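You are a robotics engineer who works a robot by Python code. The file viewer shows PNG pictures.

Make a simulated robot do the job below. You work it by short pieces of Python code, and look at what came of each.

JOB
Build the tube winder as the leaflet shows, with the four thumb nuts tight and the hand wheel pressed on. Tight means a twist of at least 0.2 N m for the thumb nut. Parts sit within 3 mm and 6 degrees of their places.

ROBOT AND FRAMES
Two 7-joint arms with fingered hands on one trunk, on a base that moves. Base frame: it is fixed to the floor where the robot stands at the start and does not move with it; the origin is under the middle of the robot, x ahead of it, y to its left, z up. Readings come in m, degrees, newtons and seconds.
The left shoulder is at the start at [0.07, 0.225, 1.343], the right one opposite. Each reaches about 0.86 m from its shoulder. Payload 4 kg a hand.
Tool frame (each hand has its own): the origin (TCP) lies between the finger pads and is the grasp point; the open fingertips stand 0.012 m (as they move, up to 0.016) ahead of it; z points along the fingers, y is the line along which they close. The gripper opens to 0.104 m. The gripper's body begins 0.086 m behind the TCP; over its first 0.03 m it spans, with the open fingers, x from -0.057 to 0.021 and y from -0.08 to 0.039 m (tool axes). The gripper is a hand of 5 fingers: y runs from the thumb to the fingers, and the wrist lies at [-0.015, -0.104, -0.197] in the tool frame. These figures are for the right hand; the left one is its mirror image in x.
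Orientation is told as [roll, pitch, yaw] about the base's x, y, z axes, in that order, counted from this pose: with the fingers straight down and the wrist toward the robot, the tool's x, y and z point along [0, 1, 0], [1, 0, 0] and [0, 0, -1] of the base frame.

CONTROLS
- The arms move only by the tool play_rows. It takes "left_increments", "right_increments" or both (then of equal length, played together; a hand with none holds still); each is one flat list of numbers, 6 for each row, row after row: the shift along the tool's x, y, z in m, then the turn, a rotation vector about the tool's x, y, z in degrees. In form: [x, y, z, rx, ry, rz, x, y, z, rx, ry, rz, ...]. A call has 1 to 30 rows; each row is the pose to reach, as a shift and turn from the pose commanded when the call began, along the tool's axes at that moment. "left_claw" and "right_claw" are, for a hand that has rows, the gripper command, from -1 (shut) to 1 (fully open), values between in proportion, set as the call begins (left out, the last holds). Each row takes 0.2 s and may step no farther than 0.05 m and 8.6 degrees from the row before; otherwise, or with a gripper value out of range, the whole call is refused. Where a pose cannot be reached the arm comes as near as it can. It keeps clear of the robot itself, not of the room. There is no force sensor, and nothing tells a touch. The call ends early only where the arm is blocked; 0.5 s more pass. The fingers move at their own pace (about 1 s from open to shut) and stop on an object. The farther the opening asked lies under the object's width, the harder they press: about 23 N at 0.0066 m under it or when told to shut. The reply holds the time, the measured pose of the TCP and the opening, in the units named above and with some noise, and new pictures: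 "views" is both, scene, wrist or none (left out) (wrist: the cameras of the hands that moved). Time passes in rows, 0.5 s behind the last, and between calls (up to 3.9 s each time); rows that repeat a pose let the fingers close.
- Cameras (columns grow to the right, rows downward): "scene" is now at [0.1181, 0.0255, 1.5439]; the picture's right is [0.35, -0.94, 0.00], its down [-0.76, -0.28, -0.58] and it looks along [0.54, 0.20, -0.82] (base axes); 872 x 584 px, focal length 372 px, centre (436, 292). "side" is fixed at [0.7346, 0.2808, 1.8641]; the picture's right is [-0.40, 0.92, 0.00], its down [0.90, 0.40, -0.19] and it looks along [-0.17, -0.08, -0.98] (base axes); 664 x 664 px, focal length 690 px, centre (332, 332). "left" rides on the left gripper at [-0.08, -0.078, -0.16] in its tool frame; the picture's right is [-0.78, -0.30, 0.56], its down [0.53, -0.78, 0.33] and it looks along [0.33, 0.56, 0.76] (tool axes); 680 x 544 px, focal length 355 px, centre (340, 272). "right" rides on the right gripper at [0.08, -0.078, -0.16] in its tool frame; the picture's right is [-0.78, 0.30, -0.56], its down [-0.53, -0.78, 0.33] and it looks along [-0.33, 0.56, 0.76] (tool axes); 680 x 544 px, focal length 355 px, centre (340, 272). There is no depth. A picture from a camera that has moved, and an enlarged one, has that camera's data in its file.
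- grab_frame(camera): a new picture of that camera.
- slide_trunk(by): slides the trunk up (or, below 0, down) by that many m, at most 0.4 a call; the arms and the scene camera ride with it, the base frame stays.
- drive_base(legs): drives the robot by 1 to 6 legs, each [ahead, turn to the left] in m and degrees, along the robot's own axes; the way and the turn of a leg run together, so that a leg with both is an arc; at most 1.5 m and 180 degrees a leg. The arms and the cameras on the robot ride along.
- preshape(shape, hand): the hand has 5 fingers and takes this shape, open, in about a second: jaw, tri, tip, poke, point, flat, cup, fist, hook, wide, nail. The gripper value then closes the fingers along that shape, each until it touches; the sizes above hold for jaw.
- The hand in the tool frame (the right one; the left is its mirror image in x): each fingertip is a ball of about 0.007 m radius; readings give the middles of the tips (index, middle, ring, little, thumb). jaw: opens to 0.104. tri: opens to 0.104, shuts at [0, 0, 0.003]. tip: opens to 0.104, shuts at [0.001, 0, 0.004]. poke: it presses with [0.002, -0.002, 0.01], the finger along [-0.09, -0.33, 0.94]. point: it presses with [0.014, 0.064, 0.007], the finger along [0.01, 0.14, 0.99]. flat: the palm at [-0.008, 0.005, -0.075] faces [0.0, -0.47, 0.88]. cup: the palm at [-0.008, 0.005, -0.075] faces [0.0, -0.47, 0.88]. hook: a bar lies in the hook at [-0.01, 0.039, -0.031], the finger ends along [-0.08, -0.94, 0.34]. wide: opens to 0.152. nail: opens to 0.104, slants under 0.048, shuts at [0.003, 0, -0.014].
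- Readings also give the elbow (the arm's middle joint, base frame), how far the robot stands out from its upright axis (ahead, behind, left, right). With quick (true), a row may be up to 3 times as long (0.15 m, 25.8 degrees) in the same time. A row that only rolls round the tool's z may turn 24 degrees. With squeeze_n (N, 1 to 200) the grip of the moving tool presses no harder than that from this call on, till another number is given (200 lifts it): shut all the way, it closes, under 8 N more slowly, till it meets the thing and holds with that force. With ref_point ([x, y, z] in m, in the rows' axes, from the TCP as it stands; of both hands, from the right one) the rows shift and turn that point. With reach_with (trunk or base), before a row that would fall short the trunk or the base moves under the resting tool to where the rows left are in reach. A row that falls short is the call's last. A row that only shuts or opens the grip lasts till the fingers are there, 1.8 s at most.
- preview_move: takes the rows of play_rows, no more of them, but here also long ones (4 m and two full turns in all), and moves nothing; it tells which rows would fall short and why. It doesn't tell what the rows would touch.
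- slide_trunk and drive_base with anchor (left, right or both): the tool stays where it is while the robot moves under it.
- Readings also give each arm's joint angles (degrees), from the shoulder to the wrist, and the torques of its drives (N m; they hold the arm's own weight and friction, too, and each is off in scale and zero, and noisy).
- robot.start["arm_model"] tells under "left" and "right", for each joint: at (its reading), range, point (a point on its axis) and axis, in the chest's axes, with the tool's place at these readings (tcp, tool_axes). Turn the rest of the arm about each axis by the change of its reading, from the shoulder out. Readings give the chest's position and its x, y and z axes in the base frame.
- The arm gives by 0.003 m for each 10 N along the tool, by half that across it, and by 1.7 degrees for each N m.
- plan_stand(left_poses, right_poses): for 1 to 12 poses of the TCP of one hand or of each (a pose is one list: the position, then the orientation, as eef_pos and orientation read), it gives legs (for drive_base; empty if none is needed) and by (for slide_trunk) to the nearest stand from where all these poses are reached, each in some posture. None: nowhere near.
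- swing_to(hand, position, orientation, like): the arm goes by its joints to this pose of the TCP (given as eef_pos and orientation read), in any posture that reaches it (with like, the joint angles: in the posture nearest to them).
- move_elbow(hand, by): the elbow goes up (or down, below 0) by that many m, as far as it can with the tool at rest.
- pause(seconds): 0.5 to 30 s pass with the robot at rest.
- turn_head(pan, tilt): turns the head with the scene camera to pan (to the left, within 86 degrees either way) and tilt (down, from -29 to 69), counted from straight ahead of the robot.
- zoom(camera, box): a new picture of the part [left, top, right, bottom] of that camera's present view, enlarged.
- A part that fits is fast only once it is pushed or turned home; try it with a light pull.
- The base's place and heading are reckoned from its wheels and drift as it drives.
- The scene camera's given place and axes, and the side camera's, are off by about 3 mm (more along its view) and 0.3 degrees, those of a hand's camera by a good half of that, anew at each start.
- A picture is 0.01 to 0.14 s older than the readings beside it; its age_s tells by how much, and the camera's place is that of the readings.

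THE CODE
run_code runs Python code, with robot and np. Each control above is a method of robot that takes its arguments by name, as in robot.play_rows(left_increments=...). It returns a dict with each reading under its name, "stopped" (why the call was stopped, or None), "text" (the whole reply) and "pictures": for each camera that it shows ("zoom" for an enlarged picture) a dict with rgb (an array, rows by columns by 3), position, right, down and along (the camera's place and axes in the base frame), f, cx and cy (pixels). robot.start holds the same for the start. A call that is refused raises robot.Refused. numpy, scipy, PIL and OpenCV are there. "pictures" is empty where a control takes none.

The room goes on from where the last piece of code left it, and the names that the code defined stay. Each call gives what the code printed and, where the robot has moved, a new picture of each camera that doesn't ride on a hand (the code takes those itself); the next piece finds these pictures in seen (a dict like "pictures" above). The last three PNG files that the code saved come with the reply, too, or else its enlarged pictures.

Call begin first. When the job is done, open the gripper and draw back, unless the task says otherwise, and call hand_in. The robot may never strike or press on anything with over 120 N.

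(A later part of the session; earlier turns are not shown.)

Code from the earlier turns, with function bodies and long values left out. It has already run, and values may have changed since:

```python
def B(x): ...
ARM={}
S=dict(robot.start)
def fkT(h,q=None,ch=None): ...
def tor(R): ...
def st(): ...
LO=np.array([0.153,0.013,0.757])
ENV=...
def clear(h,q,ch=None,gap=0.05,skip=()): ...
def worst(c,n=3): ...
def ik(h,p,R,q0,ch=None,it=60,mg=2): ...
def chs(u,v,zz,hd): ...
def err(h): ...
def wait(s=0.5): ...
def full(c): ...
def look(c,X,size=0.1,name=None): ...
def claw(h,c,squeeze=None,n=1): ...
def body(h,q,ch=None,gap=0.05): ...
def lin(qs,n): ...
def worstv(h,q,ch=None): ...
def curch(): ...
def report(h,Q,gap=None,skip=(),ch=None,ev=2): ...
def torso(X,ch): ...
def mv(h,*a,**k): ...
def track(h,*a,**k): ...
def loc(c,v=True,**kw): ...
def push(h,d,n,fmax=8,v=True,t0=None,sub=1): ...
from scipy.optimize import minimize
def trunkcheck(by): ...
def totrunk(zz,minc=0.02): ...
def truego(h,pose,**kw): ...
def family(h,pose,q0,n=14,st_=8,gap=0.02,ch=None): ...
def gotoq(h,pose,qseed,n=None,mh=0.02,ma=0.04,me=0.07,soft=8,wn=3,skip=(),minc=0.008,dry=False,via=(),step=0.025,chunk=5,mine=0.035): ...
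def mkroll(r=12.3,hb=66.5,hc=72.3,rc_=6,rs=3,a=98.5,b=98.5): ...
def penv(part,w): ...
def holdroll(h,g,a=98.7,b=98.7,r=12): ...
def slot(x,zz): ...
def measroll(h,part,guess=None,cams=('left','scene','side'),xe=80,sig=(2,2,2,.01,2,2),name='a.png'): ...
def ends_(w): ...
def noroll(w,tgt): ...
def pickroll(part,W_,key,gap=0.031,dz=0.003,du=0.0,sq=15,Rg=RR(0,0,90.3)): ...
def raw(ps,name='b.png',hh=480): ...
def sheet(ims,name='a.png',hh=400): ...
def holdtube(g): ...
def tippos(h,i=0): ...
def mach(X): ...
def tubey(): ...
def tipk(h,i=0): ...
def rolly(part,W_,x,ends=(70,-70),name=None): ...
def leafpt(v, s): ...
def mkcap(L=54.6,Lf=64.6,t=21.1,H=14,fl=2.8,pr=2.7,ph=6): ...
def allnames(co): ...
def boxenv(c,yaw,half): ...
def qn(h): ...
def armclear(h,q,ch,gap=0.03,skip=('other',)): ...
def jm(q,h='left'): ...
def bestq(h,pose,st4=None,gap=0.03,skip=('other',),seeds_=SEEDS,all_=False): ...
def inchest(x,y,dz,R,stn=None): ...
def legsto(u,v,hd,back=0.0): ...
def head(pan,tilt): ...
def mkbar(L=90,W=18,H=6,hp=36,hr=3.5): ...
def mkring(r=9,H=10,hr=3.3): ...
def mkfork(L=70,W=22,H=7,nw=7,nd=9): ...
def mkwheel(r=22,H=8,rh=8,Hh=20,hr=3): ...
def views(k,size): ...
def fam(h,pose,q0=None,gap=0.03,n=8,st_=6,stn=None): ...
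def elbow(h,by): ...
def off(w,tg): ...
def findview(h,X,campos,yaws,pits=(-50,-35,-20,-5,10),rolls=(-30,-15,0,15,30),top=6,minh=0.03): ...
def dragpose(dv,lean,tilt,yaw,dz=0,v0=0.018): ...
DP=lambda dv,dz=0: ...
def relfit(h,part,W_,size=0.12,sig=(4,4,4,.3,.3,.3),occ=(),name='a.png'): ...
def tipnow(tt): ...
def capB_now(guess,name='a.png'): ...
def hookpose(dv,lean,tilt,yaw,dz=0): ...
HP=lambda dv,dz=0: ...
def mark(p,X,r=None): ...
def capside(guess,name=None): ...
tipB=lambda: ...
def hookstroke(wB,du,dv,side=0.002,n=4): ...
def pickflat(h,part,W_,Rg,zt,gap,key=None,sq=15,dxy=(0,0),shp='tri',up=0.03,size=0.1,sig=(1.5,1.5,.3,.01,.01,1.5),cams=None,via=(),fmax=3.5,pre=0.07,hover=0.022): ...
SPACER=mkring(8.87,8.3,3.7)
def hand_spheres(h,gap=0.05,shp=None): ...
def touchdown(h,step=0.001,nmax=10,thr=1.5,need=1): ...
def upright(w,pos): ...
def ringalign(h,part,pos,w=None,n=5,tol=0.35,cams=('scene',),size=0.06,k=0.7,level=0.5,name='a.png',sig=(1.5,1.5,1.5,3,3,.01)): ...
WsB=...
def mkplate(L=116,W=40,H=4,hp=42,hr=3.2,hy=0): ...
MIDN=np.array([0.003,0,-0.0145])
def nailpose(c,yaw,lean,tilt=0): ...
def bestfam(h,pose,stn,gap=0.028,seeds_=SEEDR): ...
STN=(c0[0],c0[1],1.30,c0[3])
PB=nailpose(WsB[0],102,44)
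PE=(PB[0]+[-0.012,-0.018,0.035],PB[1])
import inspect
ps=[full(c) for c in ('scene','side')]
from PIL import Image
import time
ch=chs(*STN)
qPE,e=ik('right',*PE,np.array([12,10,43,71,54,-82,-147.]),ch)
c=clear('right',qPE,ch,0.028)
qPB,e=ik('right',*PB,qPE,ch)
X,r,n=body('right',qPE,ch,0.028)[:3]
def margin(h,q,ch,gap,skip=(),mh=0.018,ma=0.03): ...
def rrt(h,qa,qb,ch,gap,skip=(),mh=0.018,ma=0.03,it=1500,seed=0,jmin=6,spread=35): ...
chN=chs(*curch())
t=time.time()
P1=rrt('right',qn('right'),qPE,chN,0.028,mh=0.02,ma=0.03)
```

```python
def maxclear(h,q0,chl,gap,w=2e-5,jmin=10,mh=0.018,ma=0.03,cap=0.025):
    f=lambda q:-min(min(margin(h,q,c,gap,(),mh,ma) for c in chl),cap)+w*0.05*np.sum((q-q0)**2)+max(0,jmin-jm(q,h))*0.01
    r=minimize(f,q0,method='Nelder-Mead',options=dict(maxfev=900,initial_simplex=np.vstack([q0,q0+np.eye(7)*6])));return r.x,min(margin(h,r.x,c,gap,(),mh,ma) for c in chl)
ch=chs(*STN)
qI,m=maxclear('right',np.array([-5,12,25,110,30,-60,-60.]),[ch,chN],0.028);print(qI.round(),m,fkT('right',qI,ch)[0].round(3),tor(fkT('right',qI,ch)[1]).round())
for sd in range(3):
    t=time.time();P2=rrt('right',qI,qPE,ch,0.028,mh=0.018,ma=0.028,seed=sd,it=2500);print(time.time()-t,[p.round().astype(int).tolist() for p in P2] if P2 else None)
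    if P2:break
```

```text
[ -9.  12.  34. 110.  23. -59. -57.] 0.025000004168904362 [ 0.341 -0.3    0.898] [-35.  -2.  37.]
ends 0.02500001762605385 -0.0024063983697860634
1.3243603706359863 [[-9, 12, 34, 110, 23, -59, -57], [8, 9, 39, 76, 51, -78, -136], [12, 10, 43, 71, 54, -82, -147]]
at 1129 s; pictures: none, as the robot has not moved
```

```python
P1=rrt('right',qn('right'),qI,chN,0.028,mh=0.025,ma=0.035);print([p.round().astype(int).tolist() for p in P1] if P1 else None)
pI=fkT('right',qI,chN)[:2]
Q1=gotoq('right',pI,qI,via=P1[1:-1],dry=True)
report('right',Q1)
print(worst(clear('right',qPE,ch,0.028),8))
Q2=lin([qI,P2[1],qPE],14)
report('right',Q2,ch=ch,ev=1)
```

```text
ends 0.02593806824168998 0.018175765550481532
[[-20, 12, -15, 124, -6, -41, 13], [-15, 19, -1, 129, -10, -41, -1], [-9, 12, 34, 110, 23, -59, -57]]
planq right n 14 cost 86 ik 0.0 [(0.043, 'back', 'hand43'), (0.047, 'leaf', 'hand26')] qend [ -9  13  33 110  23 -59 -57] want [ -9  12  34 110  23 -59 -57]
0 [0.219 0.052 1.008] [  0. -25.  30.] plan elb [-0.17 -0.24  1.1 ] | mn [-20  12 -15 124  -6 -41  13] [-0.17 -0.24  1.1 ] [(0.056, 'leaf', 'hand36'), (0.06, 'gus', 'hand36')] -0.36
2 [ 0.316 -0.064  1.104] [-41. -28.  39.] plan elb [-0.13 -0.25  1.09] | mn [-14  14  -8 129 -29 -47   3] [-0.13 -0.25  1.09] [(0.063, 'gus', 'hand19'), (0.07, 'leaf', 'hand19')] -0.38
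4 [ 0.335 -0.182  1.145] [-61. -18.  27.] plan elb [-0.1  -0.24  1.09] | mn [ -9  15  -2 128 -43 -62  -7] [-0.1  -0.24  1.09] [(0.057, 'back', 'hand24'), (0.077, 'rwall', 'up6')] -0.39
6 [ 0.313 -0.273  1.131] [-64.  -1.   9.] plan elb [-0.08 -0.23  1.09] | mn [ -4  15   5 124 -43 -80 -19] [-0.07 -0.24  1.09] [(0.064, 'back', 'hand22'), (0.082, 'rwall', 'up6')] -0.41
8 [ 0.293 -0.308  1.087] [-56.  17.   6.] plan elb [-0.05 -0.23  1.09] | mn [ -1  16  12 119 -28 -92 -31] [-0.05 -0.24  1.09] [(0.074, 'back', 'hand13'), (0.074, 'rwall', 'hand45')] -0.42
10 [ 0.293 -0.307  1.045] [-39.  23.  20.] plan elb [-0.05 -0.24  1.09] | mn [  0  17  21 116  -7 -93 -41] [-0.05 -0.24  1.1 ] [(0.063, 'leaf', 'hand11'), (0.063, 'rwall', 'hand45')] -0.44
12 [ 0.312 -0.298  1.017] [-30.  14.  33.] plan elb [-0.07 -0.24  1.09] | mn [ -4  16  29 113  12 -82 -49] [-0.07 -0.25  1.09] [(0.052, 'leaf', 'hand22'), (0.057, 'back', 'hand43')] -0.46
14 [ 0.341 -0.3    1.007] [-35.  -2.  37.] plan elb [-0.1  -0.24  1.09] | mn [ -9  13  33 110  23 -59 -57] [-0.1  -0.24  1.09] [(0.043, 'back', 'hand43'), (0.053, 'rwall', 'hand0')] -0.46
[(0.023, 'back', 'hand45'), (0.024, 'rwall', 'hand0'), (0.029, 'spacerB', 'hand26'), (0.035, 'gus', 'hand22'), (0.037, 'table', 'hand26'), (0.05, 'tray', 'hand3'), (0.059, 'leaf', 'hand2'), (0.073, 'yplate', 'hand3')]
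0 [ 0.341 -0.3    0.898] [-35.  -2.  37.] plan elb [-0.1  -0.24  0.98] | mn [ -9  12  34 110  23 -59 -57] [-0.1  -0.24  0.98] [(0.043, 'back', 'hand43'), (0.043, 'leaf', 'hand11')] -0.46
1 [ 0.342 -0.297  0.883] [-35.   1.  41.] plan elb [-0.1  -0.24  0.98] | mn [ -9  15  32 107  26 -59 -61] [-0.1  -0.25  0.98] [(0.04, 'back', 'hand43'), (0.043, 'leaf', 'hand8')] -0.46
2 [ 0.344 -0.293  0.869] [-34.   3.  46.] plan elb [-0.09 -0.23  0.98] | mn [ -9  17  30 105  29 -59 -64] [-0.1  -0.26  0.99] [(0.037, 'back', 'hand43'), (0.043, 'leaf', 'hand8')] -0.45
3 [ 0.345 -0.288  0.856] [-33.   5.  50.] plan elb [-0.08 -0.23  0.98] | mn [ -9  19  29 102  33 -59 -68] [-0.09 -0.27  0.99] [(0.034, 'back', 'hand43'), (0.043, 'rwall', 'hand0')] -0.45
4 [ 0.347 -0.282  0.844] [-33.   6.  55.] plan elb [-0.08 -0.22  0.98] | mn [ -9  21  27  99  37 -59 -72] [-0.09 -0.28  1.  ] [(0.033, 'back', 'hand43'), (0.035, 'rwall', 'up6')] -0.45
5 [ 0.349 -0.274  0.833] [-32.   7.  60.] plan elb [-0.07 -0.22  0.98] | mn [ -9  23  25  96  41 -58 -77] [-0.08 -0.29  1.  ] [(0.028, 'rwall', 'up6'), (0.031, 'back', 'hand43')] -0.44
6 [ 0.352 -0.266  0.822] [-32.   7.  65.] plan elb [-0.06 -0.22  0.98] | mn [ -8  25  23  93  46 -57 -82] [-0.08 -0.3   1.  ] [(0.021, 'rwall', 'up6'), (0.03, 'back', 'hand43')] -0.44
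7 [ 0.354 -0.256  0.813] [-32.   7.  71.] plan elb [-0.06 -0.21  0.98] | mn [ -8  26  21  91  50 -57 -88] [-0.07 -0.3   1.01] [(0.017, 'rwall', 'up6'), (0.03, 'back', 'hand43')] -0.43
8 [ 0.357 -0.245  0.805] [-32.   7.  76.] plan elb [-0.05 -0.21  0.98] | mn [ -7  27  19  88  55 -57 -95] [-0.06 -0.3   1.01] [(0.014, 'rwall', 'up6'), (0.03, 'back', 'hand43')] -0.43
9 [ 0.359 -0.233  0.798] [-33.   6.  81.] plan elb [-0.04 -0.21  0.98] | mn [  -6   28   18   85   60  -57 -102] [-0.06 -0.3   1.01] [(0.014, 'rwall', 'up6'), (0.03, 'back', 'hand43')] -0.42
10 [ 0.362 -0.22   0.793] [-34.   5.  86.] plan elb [-0.04 -0.2   0.98] | mn [  -4   28   16   82   64  -57 -109] [-0.05 -0.3   1.01] [(0.015, 'rwall', 'up6'), (0.031, 'back', 'hand43')] -0.42
11 [ 0.366 -0.206  0.788] [-36.   4.  91.] plan elb [-0.03 -0.2   0.98] | mn [  -3   28   15   79   69  -58 -117] [-0.04 -0.3   1.01] [(0.018, 'rwall', 'up6'), (0.03, 'spacerB', 'hand26')] -0.41
12 [ 0.369 -0.191  0.786] [-38.   2.  96.] plan elb [-0.02 -0.19  0.98] | mn [  -1   28   14   76   73  -59 -125] [-0.04 -0.3   1.01] [(0.022, 'rwall', 'up6'), (0.026, 'spacerB', 'hand26')] -0.4
13 [ 0.376 -0.189  0.789] [-41.   1.  99.] plan elb [-0.01 -0.19  0.98] | mn [   0   28   15   74   77  -60 -132] [-0.03 -0.29  1.01] [(0.024, 'rwall', 'up6'), (0.026, 'spacerB', 'hand26')] -0.4
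14 [ 0.384 -0.186  0.794] [-44.   0. 102.] plan elb [-0.   -0.19  0.99] | mn [   2   28   15   71   81  -62 -139] [-0.02 -0.29  1.01] [(0.023, 'back', 'hand45'), (0.024, 'rwall', 'hand0')] -0.4
at 1129 s; pictures: none, as the robot has not moved
```

```python
gotoq('right',pI,qI,via=P1[1:-1]);st()
print(trunkcheck(-0.11))
```

```text
planq right n 14 cost 86 ik 0.0 [(0.043, 'back', 'hand43'), (0.047, 'leaf', 'hand26')] qend [ -9  13  33 110  23 -59 -57] want [ -9  12  34 110  23 -59 -57]
t 1139.7 chest [-0.2432  0.0357  1.4097] head 19.86 stopped None
left [0.0504 0.2477 1.0189] [  0.  -14.9  -0. ] gap 0.0303 tri q [-20.0, 27.6, -31.4, 136.5, -9.8, -56.6, 26.5] elb [-0.382  0.38   1.123]
right [ 0.3391 -0.3001  1.0091] [-35.1  -1.5  37.2] gap 0.0283 nail q [-9.2, 13.1, 33.0, 110.4, 23.2, -59.0, -56.1] elb [-0.104 -0.244  1.094]
(0.032, 'leaf', 'hand11')
at 1140 s; pictures: scene, side
```

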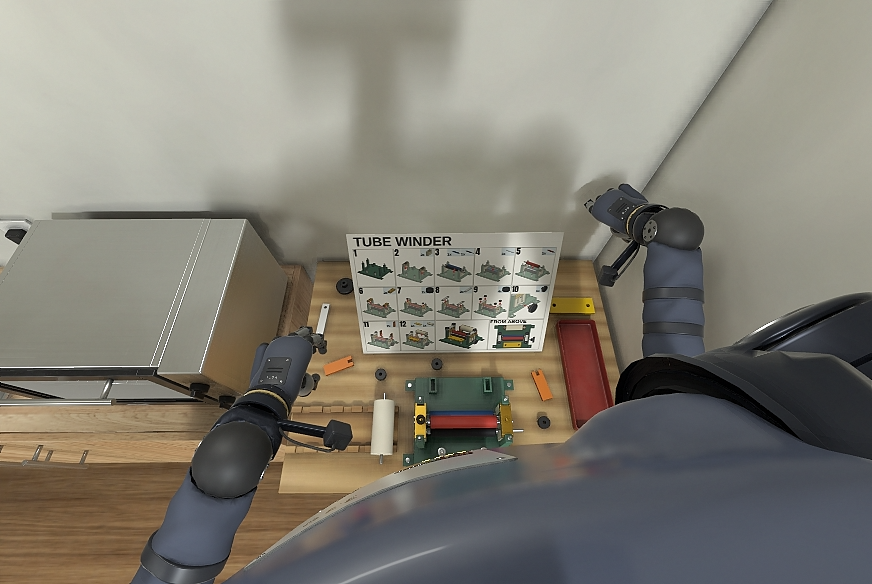

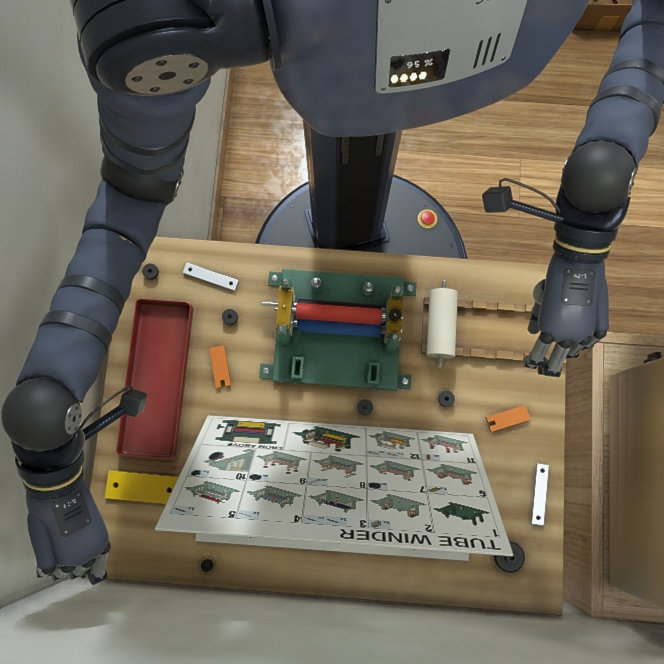

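```python
totrunk(1.30);st();loc('scene');
Q2=gotoq('right',PE,qPE,via=P2[1:-1],dry=True,mh=0.02,ma=0.04,me=0.07)
report('right',Q2,ev=1)
```

```text
trunk by -0.11 (0.032, 'leaf', 'hand11')
t 1143.1 chest [-0.2434  0.0333  1.3005] head 19.86 stopped None
left [0.0518 0.2464 0.908 ] [  0.  -14.9  -0. ] gap 0.0303 tri q [-20.0, 27.6, -31.5, 136.4, -9.8, -56.6, 26.6] elb [-0.382  0.374  1.015]
right [ 0.3405 -0.2989  0.8972] [-35.1  -1.3  37.4] gap 0.0283 nail q [-8.9, 12.9, 33.2, 110.3, 23.2, -59.0, -56.5] elb [-0.106 -0.243  0.982]
trunk stopped: None
t 1143.1 chest [-0.2434  0.0333  1.3005] head 19.86 stopped None
left [0.0518 0.2464 0.908 ] [  0.  -14.9  -0. ] gap 0.0303 tri q [-20.0, 27.6, -31.5, 136.4, -9.8, -56.6, 26.6] elb [-0.382  0.374  1.015]
right [ 0.3405 -0.2989  0.8972] [-35.1  -1.3  37.4] gap 0.0283 nail q [-8.9, 12.9, 33.2, 110.3, 23.2, -59.0, -56.5] elb [-0.106 -0.243  0.982]
loc scene n 115 edges 0 d [-0.5  -0.21 -0.15 -0.01 -0.02 -0.01]
planq right n 15 cost 133 ik 0.0 [(0.023, 'back', 'hand45'), (0.024, 'rwall', 'hand0')] qend [  12   10   41   71   55  -81 -147] want [  12   10   43   71   54  -82 -147]
0 [ 0.341 -0.301  0.898] [-35.  -1.  37.] plan elb [-0.1  -0.25  0.98] | mn [ -9  13  33 110  23 -59 -56] [-0.1  -0.25  0.98] [(0.043, 'back', 'hand43'), (0.044, 'leaf', 'hand11')] -0.46
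1 [ 0.337 -0.315  0.904] [-47.   5.  39.] plan elb [-0.12 -0.25  0.98] | mn [-12  12  30 112  13 -54 -60] [-0.12 -0.25  0.98] [(0.042, 'leaf', 'hand8'), (0.045, 'rwall', 'hand17')] -0.46
2 [ 0.336 -0.327  0.92 ] [-59.  14.  40.] plan elb [-0.13 -0.25  0.98] | mn [-13  12  27 114   2 -52 -64] [-0.13 -0.25  0.98] [(0.036, 'rwall', 'hand17'), (0.043, 'leaf', 'hand8')] -0.46
3 [ 0.335 -0.336  0.936] [-68.  22.  38.] plan elb [-0.13 -0.25  0.98] | mn [-13  12  24 115  -9 -53 -67] [-0.13 -0.25  0.98] [(0.032, 'rwall', 'hand17'), (0.043, 'leaf', 'hand8')] -0.45
4 [ 0.332 -0.342  0.945] [-73.  31.  35.] plan elb [-0.12 -0.24  0.98] | mn [-11  13  21 115 -18 -58 -69] [-0.12 -0.24  0.98] [(0.031, 'rwall', 'hand17'), (0.041, 'leaf', 'hand10')] -0.45
5 [ 0.325 -0.346  0.945] [-74.  39.  31.] plan elb [-0.1  -0.24  0.98] | mn [ -8  13  19 114 -23 -66 -72] [-0.1  -0.24  0.98] [(0.03, 'rwall', 'hand19'), (0.039, 'leaf', 'hand10')] -0.44
6 [ 0.316 -0.348  0.935] [-69.  46.  31.] plan elb [-0.08 -0.23  0.98] | mn [ -5  13  18 111 -23 -76 -75] [-0.08 -0.23  0.98] [(0.029, 'rwall', 'hand19'), (0.033, 'leaf', 'hand2')] -0.43
7 [ 0.309 -0.347  0.917] [-57.  52.  38.] plan elb [-0.06 -0.23  0.98] | mn [ -1  14  19 108 -19 -84 -79] [-0.06 -0.23  0.98] [(0.025, 'leaf', 'hand2'), (0.03, 'rwall', 'hand19')] -0.43
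8 [ 0.305 -0.345  0.897] [-40.  53.  51.] plan elb [-0.04 -0.23  0.98] | mn [  2  14  22 104 -12 -91 -84] [-0.04 -0.23  0.98] [(0.025, 'leaf', 'hand2'), (0.029, 'rwall', 'hand17')] -0.43
9 [ 0.306 -0.34   0.871] [-24.  49.  66.] plan elb [-0.03 -0.23  0.99] | mn [  5  15  25  99  -2 -94 -89] [-0.03 -0.23  0.99] [(0.026, 'rwall', 'hand17'), (0.031, 'leaf', 'hand1')] -0.43
10 [ 0.31  -0.323  0.842] [-14.  40.  78.] plan elb [-0.01 -0.23  0.99] | mn [  7  16  28  93   8 -95 -95] [-0.01 -0.23  0.99] [(0.033, 'rwall', 'hand17'), (0.042, 'leaf', 'hand1')] -0.43
11 [ 0.318 -0.294  0.818] [-12.  29.  87.] plan elb [-0.01 -0.22  0.99] | mn [   9   16   31   87   18  -95 -103] [-0.01 -0.23  0.99] [(0.05, 'rwall', 'hand0'), (0.05, 'yplate', 'hand26')] -0.42
12 [ 0.329 -0.256  0.803] [-14.  18.  94.] plan elb [-0.   -0.22  0.99] | mn [  10   15   33   82   29  -94 -112] [-0.   -0.22  0.99] [(0.041, 'rwall', 'hand0'), (0.044, 'table', 'hand26')] -0.42
13 [ 0.343 -0.216  0.795] [-21.   8.  99.] plan elb [ 0.   -0.21  0.99] | mn [  11   13   35   78   39  -91 -122] [ 0.   -0.21  0.99] [(0.038, 'rwall', 'hand0'), (0.038, 'table', 'hand26')] -0.41
14 [ 0.361 -0.186  0.792] [-32.   2. 102.] plan elb [ 0.   -0.2   0.99] | mn [  11   11   37   74   47  -87 -134] [-0.   -0.2   0.99] [(0.03, 'gus', 'hand22'), (0.034, 'back', 'hand45')] -0.4
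15 [ 0.384 -0.186  0.794] [-44.  -0. 102.] plan elb [-0.   -0.19  0.99] | mn [  12   10   41   71   55  -81 -147] [-0.   -0.2   0.99] [(0.023, 'back', 'hand45'), (0.024, 'rwall', 'hand0')] -0.4
at 1143 s; pictures: scene, side, 3711_zoom.png, 3712_zoom.png, 3713_zoom.png
```

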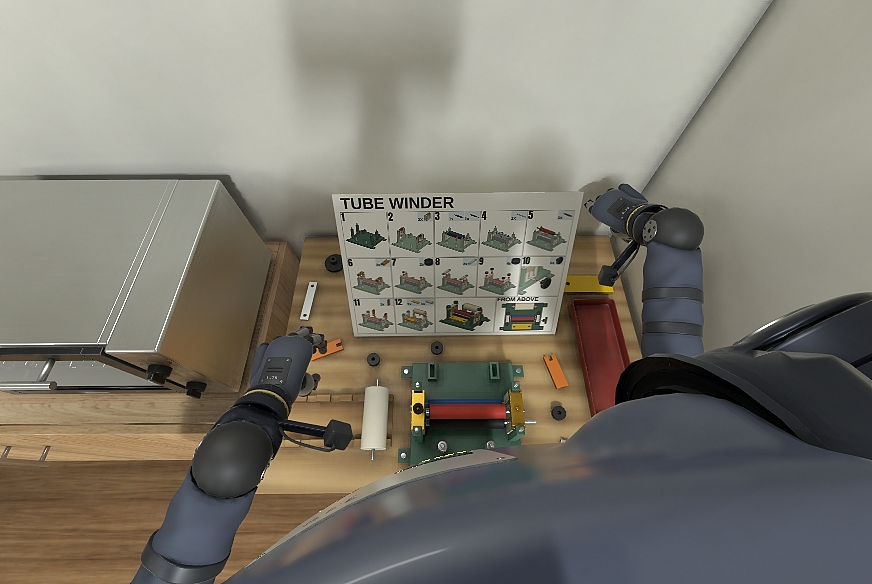

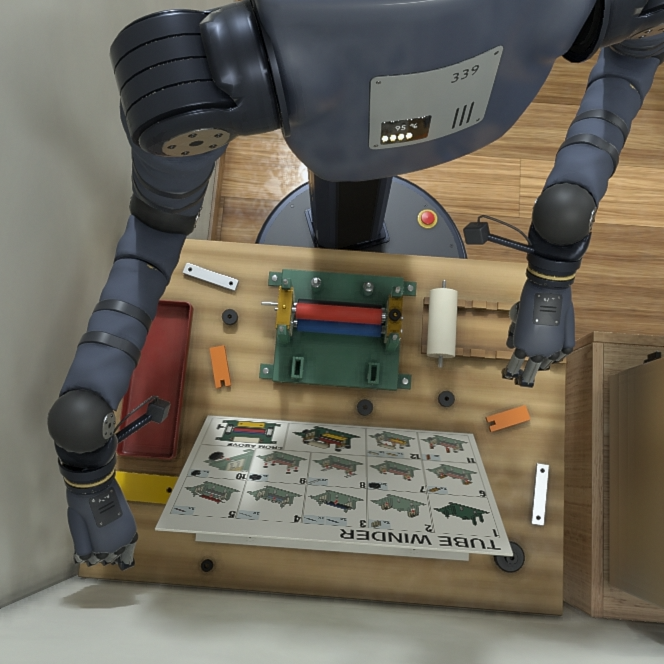

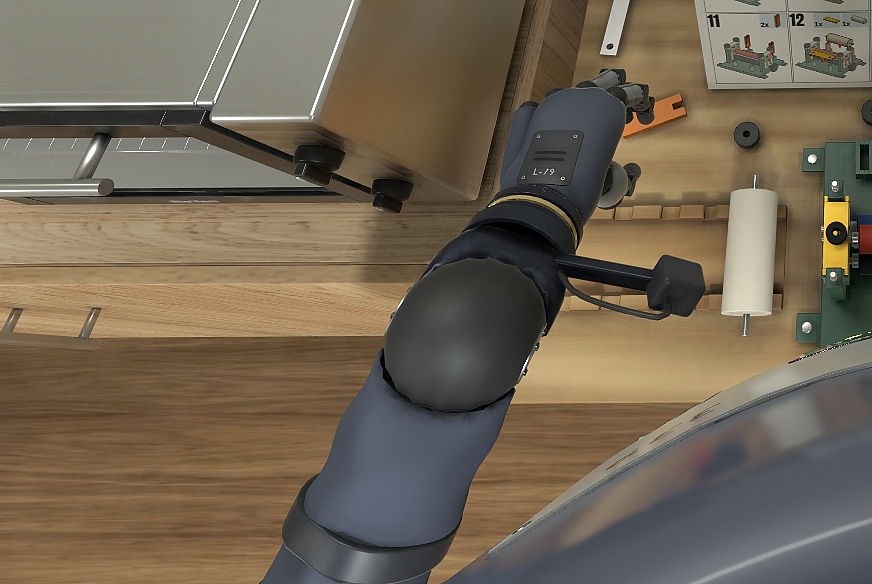

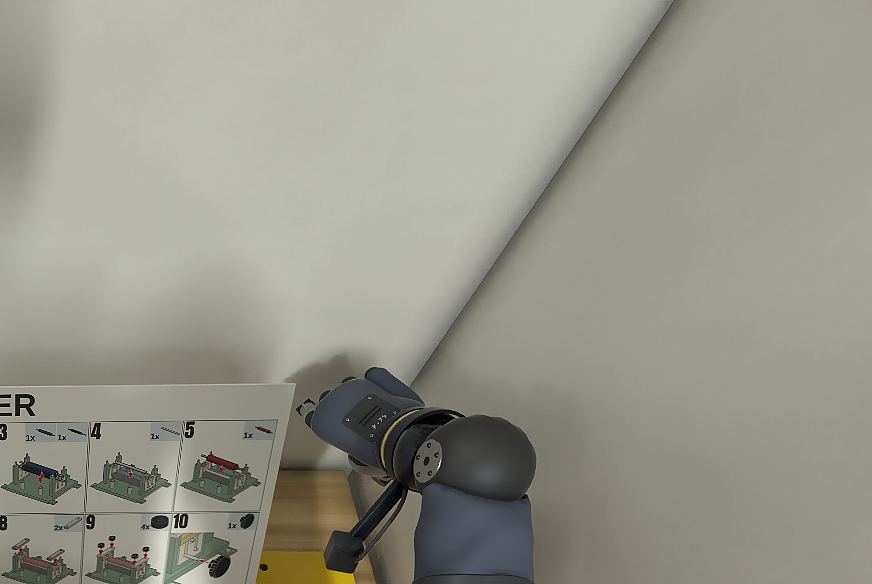

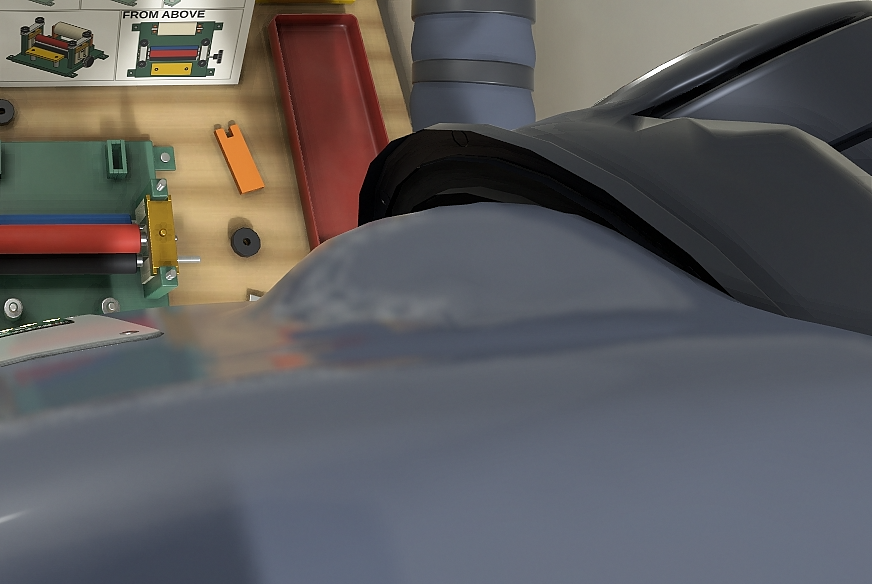

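```python
print(ARM['right']['rg'])
QSB=Q2
track('right',Q2,chunk=3);st()
p=full('right');Image.fromarray(p['rgb']).save('a.png')
```

```text
[[ -66.  170.]
 [ -23.  147.]
 [-147.  147.]
 [   2.  144.]
 [-164.  164.]
 [-115.  115.]
 [-172.  172.]]
1 [ 0.337 -0.315  0.904] elb [-0.12  -0.249  0.987] dev 0.005 err 0.9 0.4 [(0.043, 'rwall', 'hand17')]
2 [ 0.336 -0.327  0.92 ] elb [-0.126 -0.249  0.983] dev 0.002 err 1.9 0.3 [(0.034, 'rwall', 'hand17')]
3 [ 0.335 -0.336  0.936] elb [-0.125 -0.245  0.982] dev 0.005 err 0.9 0.3 [(0.032, 'rwall', 'hand17')]
4 [ 0.332 -0.342  0.945] elb [-0.116 -0.244  0.984] dev 0.002 err 1.7 0.4 [(0.031, 'rwall', 'hand17')]
6 [ 0.321 -0.347  0.94 ] elb [-0.092 -0.239  0.98 ] dev 0.003 err 1.0 0.3 [(0.03, 'rwall', 'hand19')]
7 [ 0.309 -0.347  0.917] elb [-0.061 -0.231  0.979] dev 0.002 err 0.4 0.2 [(0.025, 'leaf', 'hand2')]
8 [ 0.305 -0.345  0.897] elb [-0.045 -0.23   0.984] dev 0.004 err 2.1 0.2 [(0.025, 'leaf', 'hand2')]
9 [ 0.306 -0.34   0.871] elb [-0.027 -0.232  0.99 ] dev 0.003 err 1.1 0.3 [(0.026, 'rwall', 'hand17')]
10 [ 0.31  -0.323  0.842] elb [-0.018 -0.23   0.989] dev 0.003 err 1.2 0.2 [(0.034, 'rwall', 'hand17')]
11 [ 0.318 -0.294  0.818] elb [-0.008 -0.224  0.989] dev 0.003 err 0.8 0.1 [(0.049, 'leaf', 'hand1')]
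12 [ 0.329 -0.256  0.803] elb [-0.004 -0.221  0.991] dev 0.002 err 0.8 0.3 [(0.043, 'rwall', 'hand0')]
13 [ 0.343 -0.216  0.795] elb [-0.    -0.211  0.99 ] dev 0.003 err 1.3 0.2 [(0.038, 'rwall', 'hand0')]
14 [ 0.361 -0.186  0.792] elb [-0.007 -0.21   0.99 ] dev 0.012 err 0.7 0.4 [(0.03, 'gus', 'hand22')]
15 [ 0.384 -0.186  0.794] elb [-0.005 -0.204  0.987] dev 0.001 err 1.7 0.2 [(0.024, 'back', 'hand45')]
t 1157.2 chest [-0.2426  0.034   1.3002] head 19.86 stopped None
left [0.0519 0.2465 0.9078] [  0.  -14.9  -0. ] gap 0.0303 tri q [-20.0, 27.6, -31.5, 136.5, -9.8, -56.7, 26.5] elb [-0.386  0.377  1.016]
right [ 0.3842 -0.1846  0.7951] [-43.9  -0.2 102.1] gap 0.0283 nail q [10.1, 12.0, 38.6, 70.7, 58.0, -79.6, -145.3] elb [-0.005 -0.204  0.987]
at 1157 s; pictures: scene, side, a.png
```

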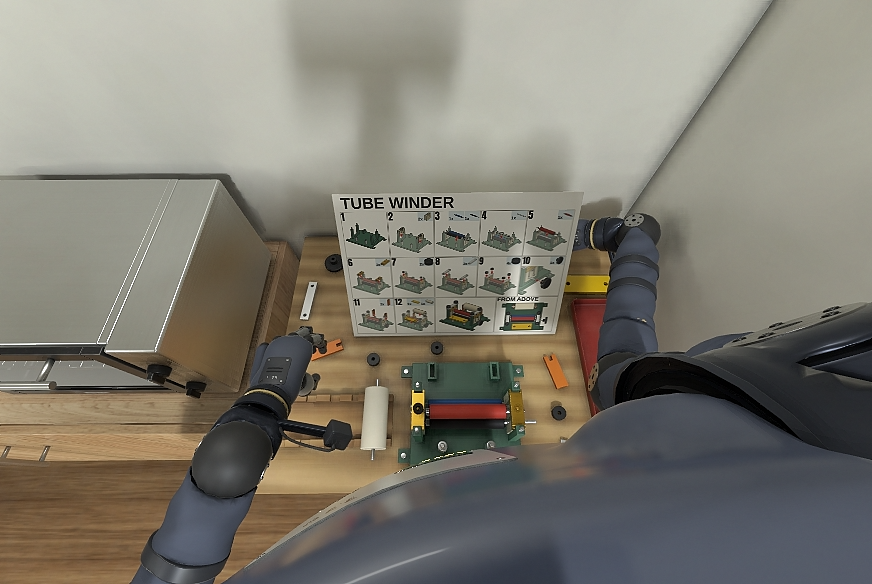

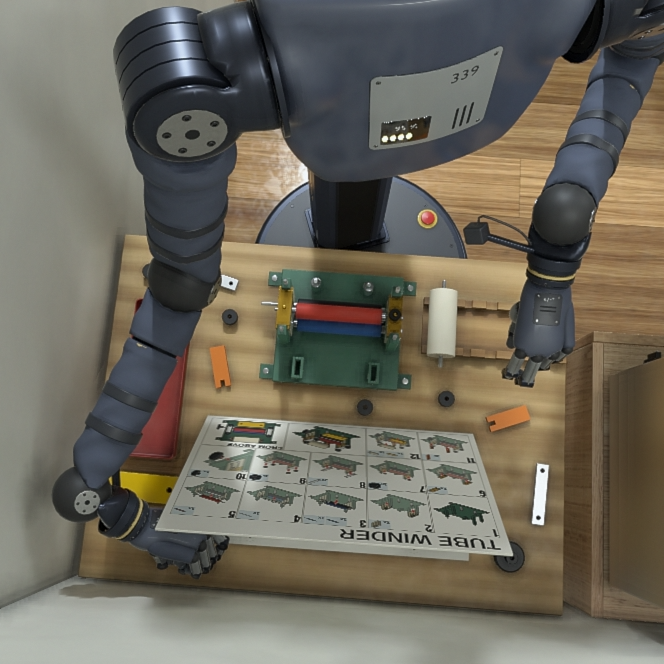

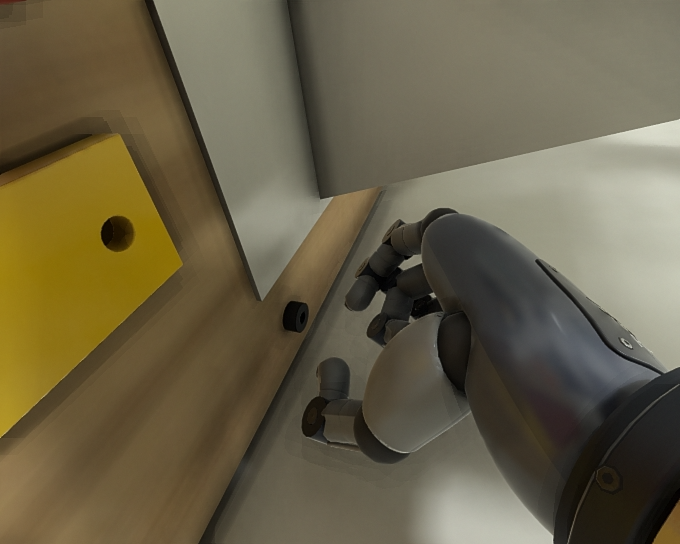

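```python
w=relfit('right',SPACER,WsB,size=0.07,sig=(4,4,0.5,0.3,0.3,0.01));print(w)
print(S['right_fingertips'],MIDN)
```

```text
gfit [ 386.7 -171.7  759.1] [ 0.05 -0.   -0.  ] scores [0.84, 0.84, 0.84, 0.84, 0.84, 0.84] final 0.82
true-cmd [-4.2  2.5 -0.2]
(array([ 0.3795, -0.1833,  0.7941]), array([[-0.7051, -0.2097,  0.6774],
       [-0.1478,  0.9778,  0.1487],
       [-0.6935,  0.0047, -0.7205]]))
[[0.0022, 0.0211, -0.014], [-0.0095, -0.0037, -0.0468], [-0.0254, -0.007, -0.0552], [-0.0364, -0.008, -0.0621], [0.0021, -0.0217, -0.015]] [ 0.003   0.     -0.0145]
at 1157 s; pictures: a.png
```

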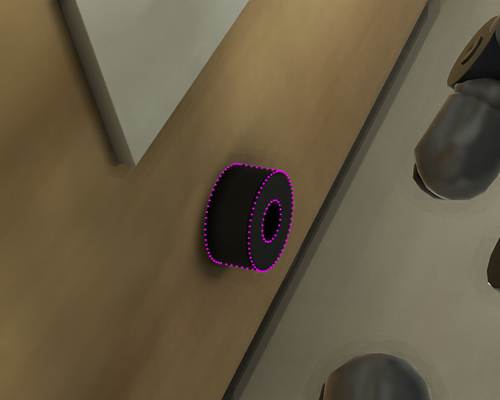

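```python
dB=np.array([0.0035,-0.002,0])
f_sp=ENV.pop('spacerB')
mv('right',PB[0]+dB+[0,0,0.014],PB[1],step=0.008,free=False,check=False);
tp=relfit('right',SPACER,WsB,size=0.07,sig=(4,4,0.5,0.3,0.3,0.01))
mid=tp[0]+tp[1]@np.array([0.00215,-0.0003,-0.0145]);print('mid-spacer',((mid-WsB[0])*1000).round(1),err('right'))
p=look('side',WsB[0],0.12);Image.fromarray(p['rgb']).save('b.png')
```

```text
right [ 0.3991 -0.17    0.7731] [-44.  -0. 102.] err [-0.9  1.  -0.1] [-0.02  0.1   0.1 ] gap 0.0283 q [  12   14   34   64   60  -74 -147] [(0.008, 'back', 'hand45'), (0.017, 'table', 'hand26')]
gfit [ 384.5 -172.   758.4] [-0.19  0.13 -0.  ] scores [0.77, 0.77, 0.77, 0.77, 0.76, 0.76] final 0.76
true-cmd [-2.6  3.1 -0.4]
mid-spacer [ 1.6  0.9 22.7] (array([-0.9,  1. , -0.1]), array([-0.02,  0.1 ,  0.1 ]))
at 1158 s; pictures: scene, side, a.png, b.png
```

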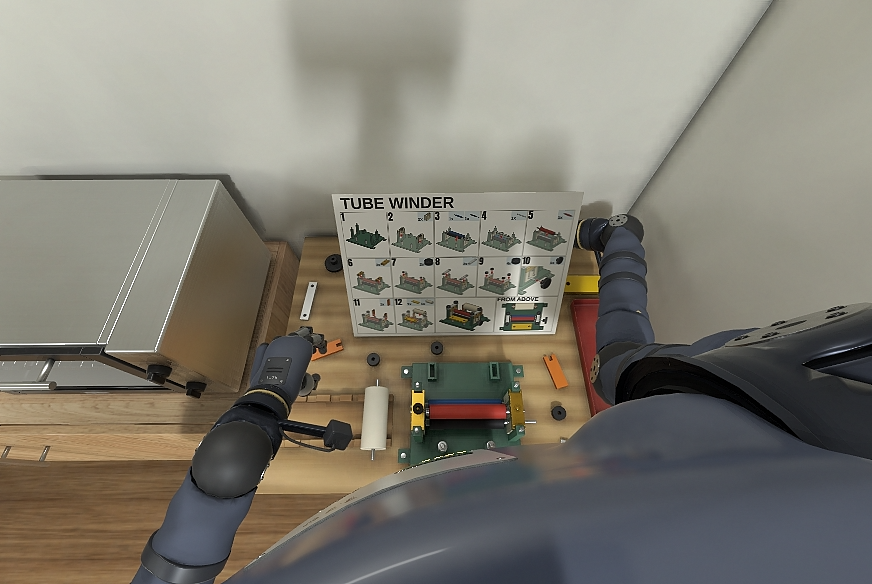

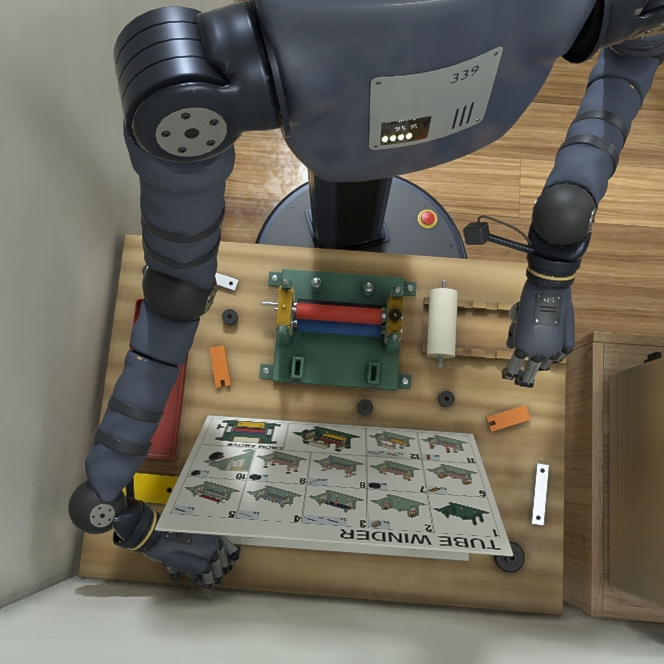

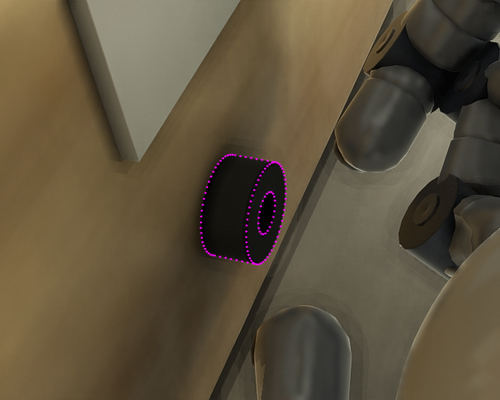

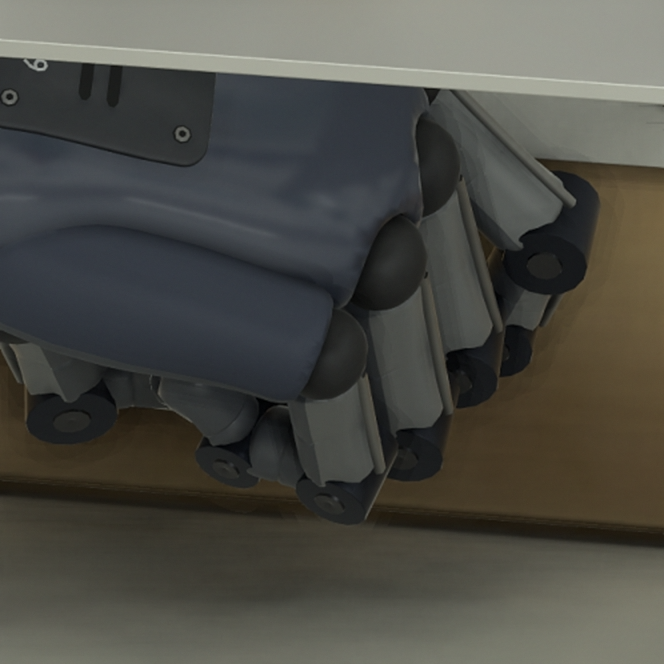

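```python
mv('right',d=[-0.0012,-0.0006,-0.008],step=0.004,free=False,check=False,v=False)
tp=relfit('right',SPACER,WsB,size=0.07,sig=(4,4,0.5,0.3,0.3,0.01))
mid=tp[0]+tp[1]@np.array([0.00215,-0.0003,-0.0145]);print('mid-spacer',((mid-WsB[0])*1000).round(1),err('right'))
ok=push('right',[0,0,-0.009],6,fmax=5);print(ok,err('right'),S['right_fingertips'])
p=look('right',WsB[0]+[0,0,0.004],0.07);Image.fromarray(p['rgb']).save('b.png')
```

```text
gfit [ 387.1 -171.6  759.4] [-0.07  0.22  0.  ] scores [0.76, 0.76, 0.76, 0.75, 0.75, 0.75] final 0.76
true-cmd [-4.   1.6 -0.2]
mid-spacer [-1.  -1.2 14.9] (array([0.5, 0.4, 0.1]), array([-0.02,  0.1 ,  0.1 ]))
1.5 [-0.0, 0.0, -0.0] [-0.5, -0.5, 1.0]
3.0 [-0.0, -0.0, -0.0] [0.3, -0.1, -0.8]
4.5 [0.2, -0.1, -0.1] [0.4, -0.8, -0.2]
6.0 [0.4, -0.4, 0.8] [0.4, -0.9, 0.8]
7.5 [0.1, -0.7, 2.7] [2.1, -0.3, 1.6]
9.0 [3.1, -3.4, 1.6] [2.1, -0.4, 3.0]
True (array([ 2.1, -0.4,  3. ]), array([ 0.1 ,  0.02, -0.  ])) [[0.0022, 0.0211, -0.014], [-0.0095, -0.0037, -0.0468], [-0.0254, -0.007, -0.0552], [-0.0364, -0.008, -0.0621], [0.0021, -0.0217, -0.015]]
at 1162 s; pictures: scene, side, a.png, b.png
```

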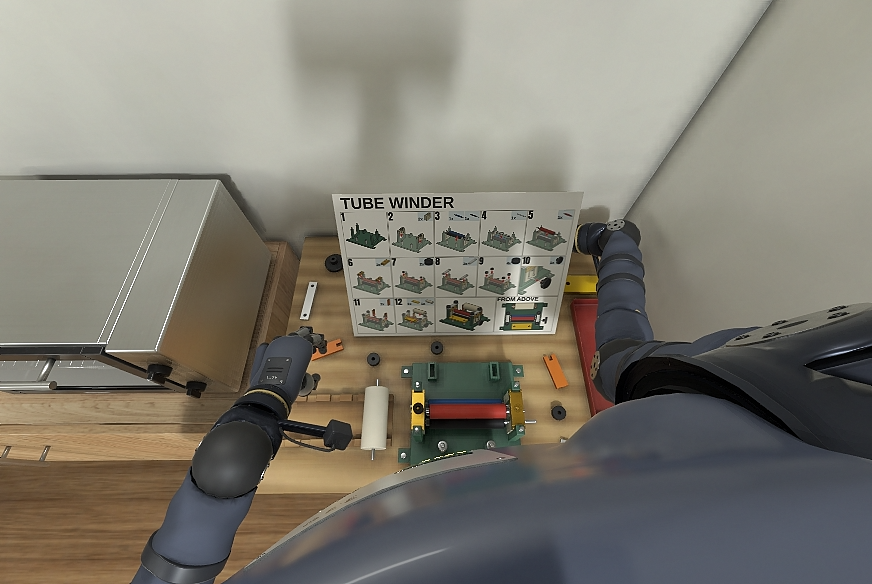

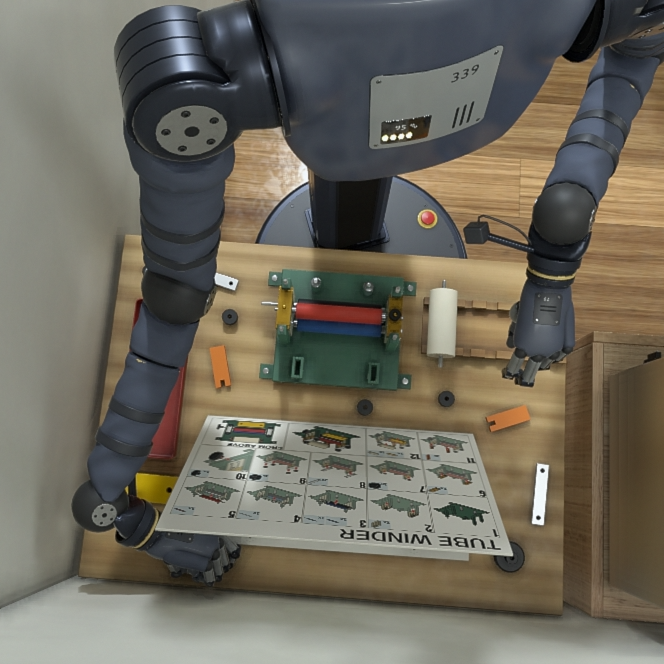

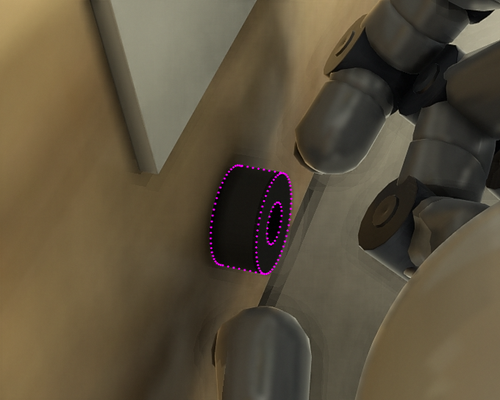

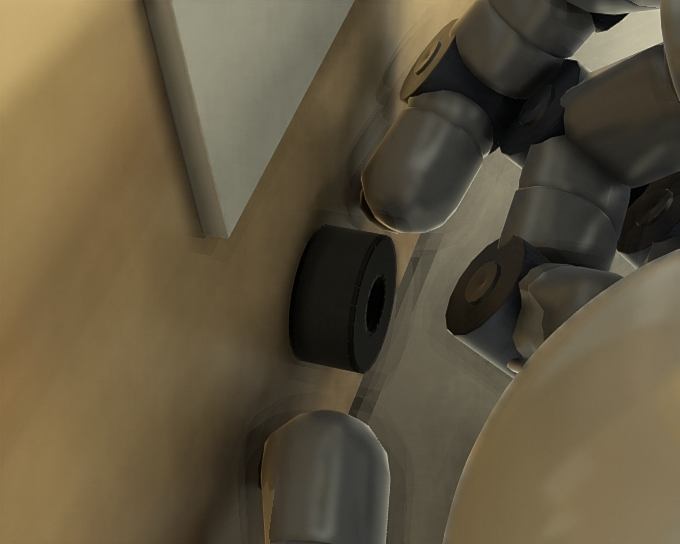

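```python
def midoff(h,part,W_,size=0.07):
    tp=relfit(h,part,W_,size=size,sig=(4,4,0.5,0.3,0.3,0.01));ft=np.array(S[h+'_fingertips']);mid=tp[0]+tp[1]@((ft[0]+ft[4])/2);d=mid-W_[0];print('mid-part',(d*1000).round(1),'tool',(tp[1].T@d*1000).round(1),err(h)[0]);return d
d=midoff('right',SPACER,WsB)
mv('right',d=[0,0,0.002],free=False,check=False,v=False)
d=midoff('right',SPACER,WsB)
```

```text
gfit [ 387.5 -171.5  759.5] [ 0.05  0.07 -0.  ] scores [0.74, 0.74, 0.74, 0.74, 0.73, 0.73] final 0.74
true-cmd [-3.6  1.3  3.1]
mid-part [-0.7 -1.5  9.2] tool [-5.7 -1.3 -7.3] [ 2.1 -0.4  3. ]
gfit [ 387.5 -171.6  759.6] [-0.    0.01 -0.  ] scores [0.75, 0.75, 0.74, 0.74, 0.74, 0.74] final 0.75
true-cmd [-3.9  1.5  1.6]
mid-part [-0.4 -1.4  9.3] tool [-5.9 -1.3 -7.2] [ 1.9 -0.1  1.5]
at 1163 s; pictures: scene, side, a.png
```

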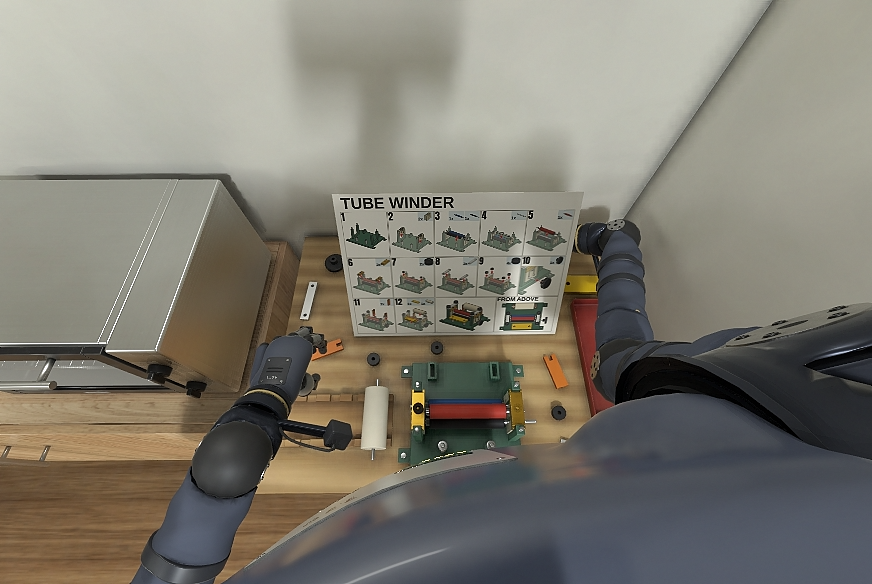

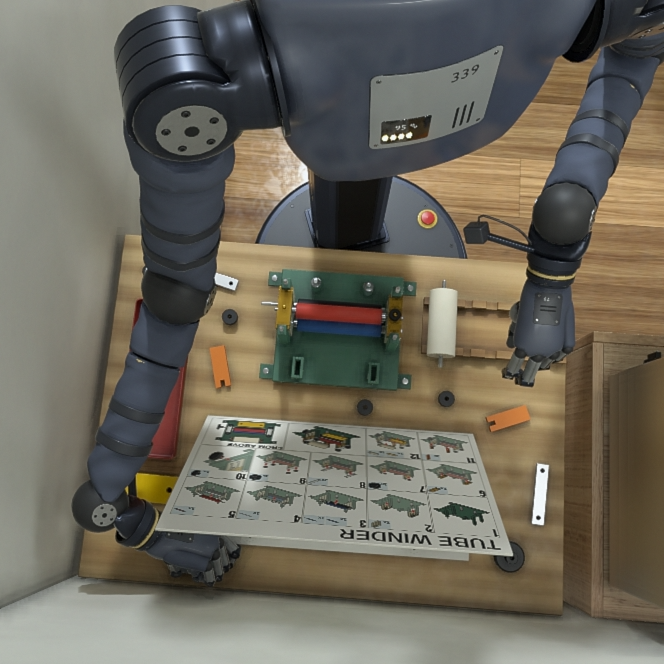

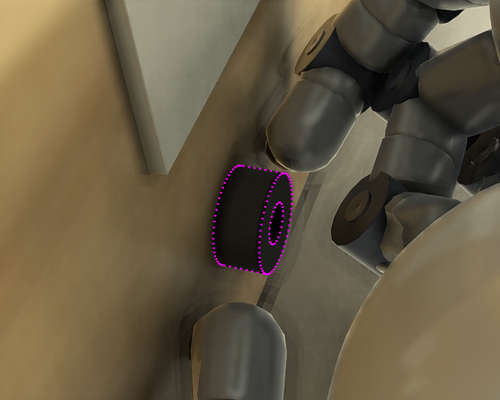

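```python
mv('right',d=[-0.0008,0.0009,0.0003],free=False,check=False,v=False)
d=midoff('right',SPACER,WsB)
print('gap',claw('right',-1,squeeze=5,n=3),S['right_fingertips'],err('right'))
p1=look('right',WsB[0]+[0,0,0.004],0.06)
mv('right',d=[0,0,0.005],free=False,check=False,v=False,step=0.002);print(S['right_finger_gap']);wait(1);print(S['right_finger_gap'],S['right_fingertips'])
p2=look('right',WsB[0]+[0,0,0.004],0.06)
raw([p1,p2],'b.png')
```

```text
gfit [ 386.7 -172.1  759. ] [-0.06  0.12  0.  ] scores [0.77, 0.77, 0.77, 0.77, 0.76, 0.76] final 0.76
true-cmd [-3.1  1.4  1.4]
mid-part [-0.5 -0.6  9.3] tool [-6.  -0.5 -7.1] [ 1.  -0.8  0.9]
gap 0.0128 [[0.0028, 0.0118, -0.0134], [-0.0082, -0.004, -0.0475], [-0.0243, -0.0068, -0.0556], [-0.0364, -0.008, -0.0621], [0.0023, -0.017, -0.0148]] (array([0.4, 0.6, 1.6]), array([0.29, 0.06, 0.1 ]))
0.0115
0.0116 [[0.0028, 0.0118, -0.0134], [-0.0084, -0.004, -0.0543], [-0.0253, -0.0058, -0.0624], [-0.0361, -0.0069, -0.0671], [0.0036, -0.0149, -0.0152]]
at 1166 s; pictures: scene, side, a.png, b.png
```

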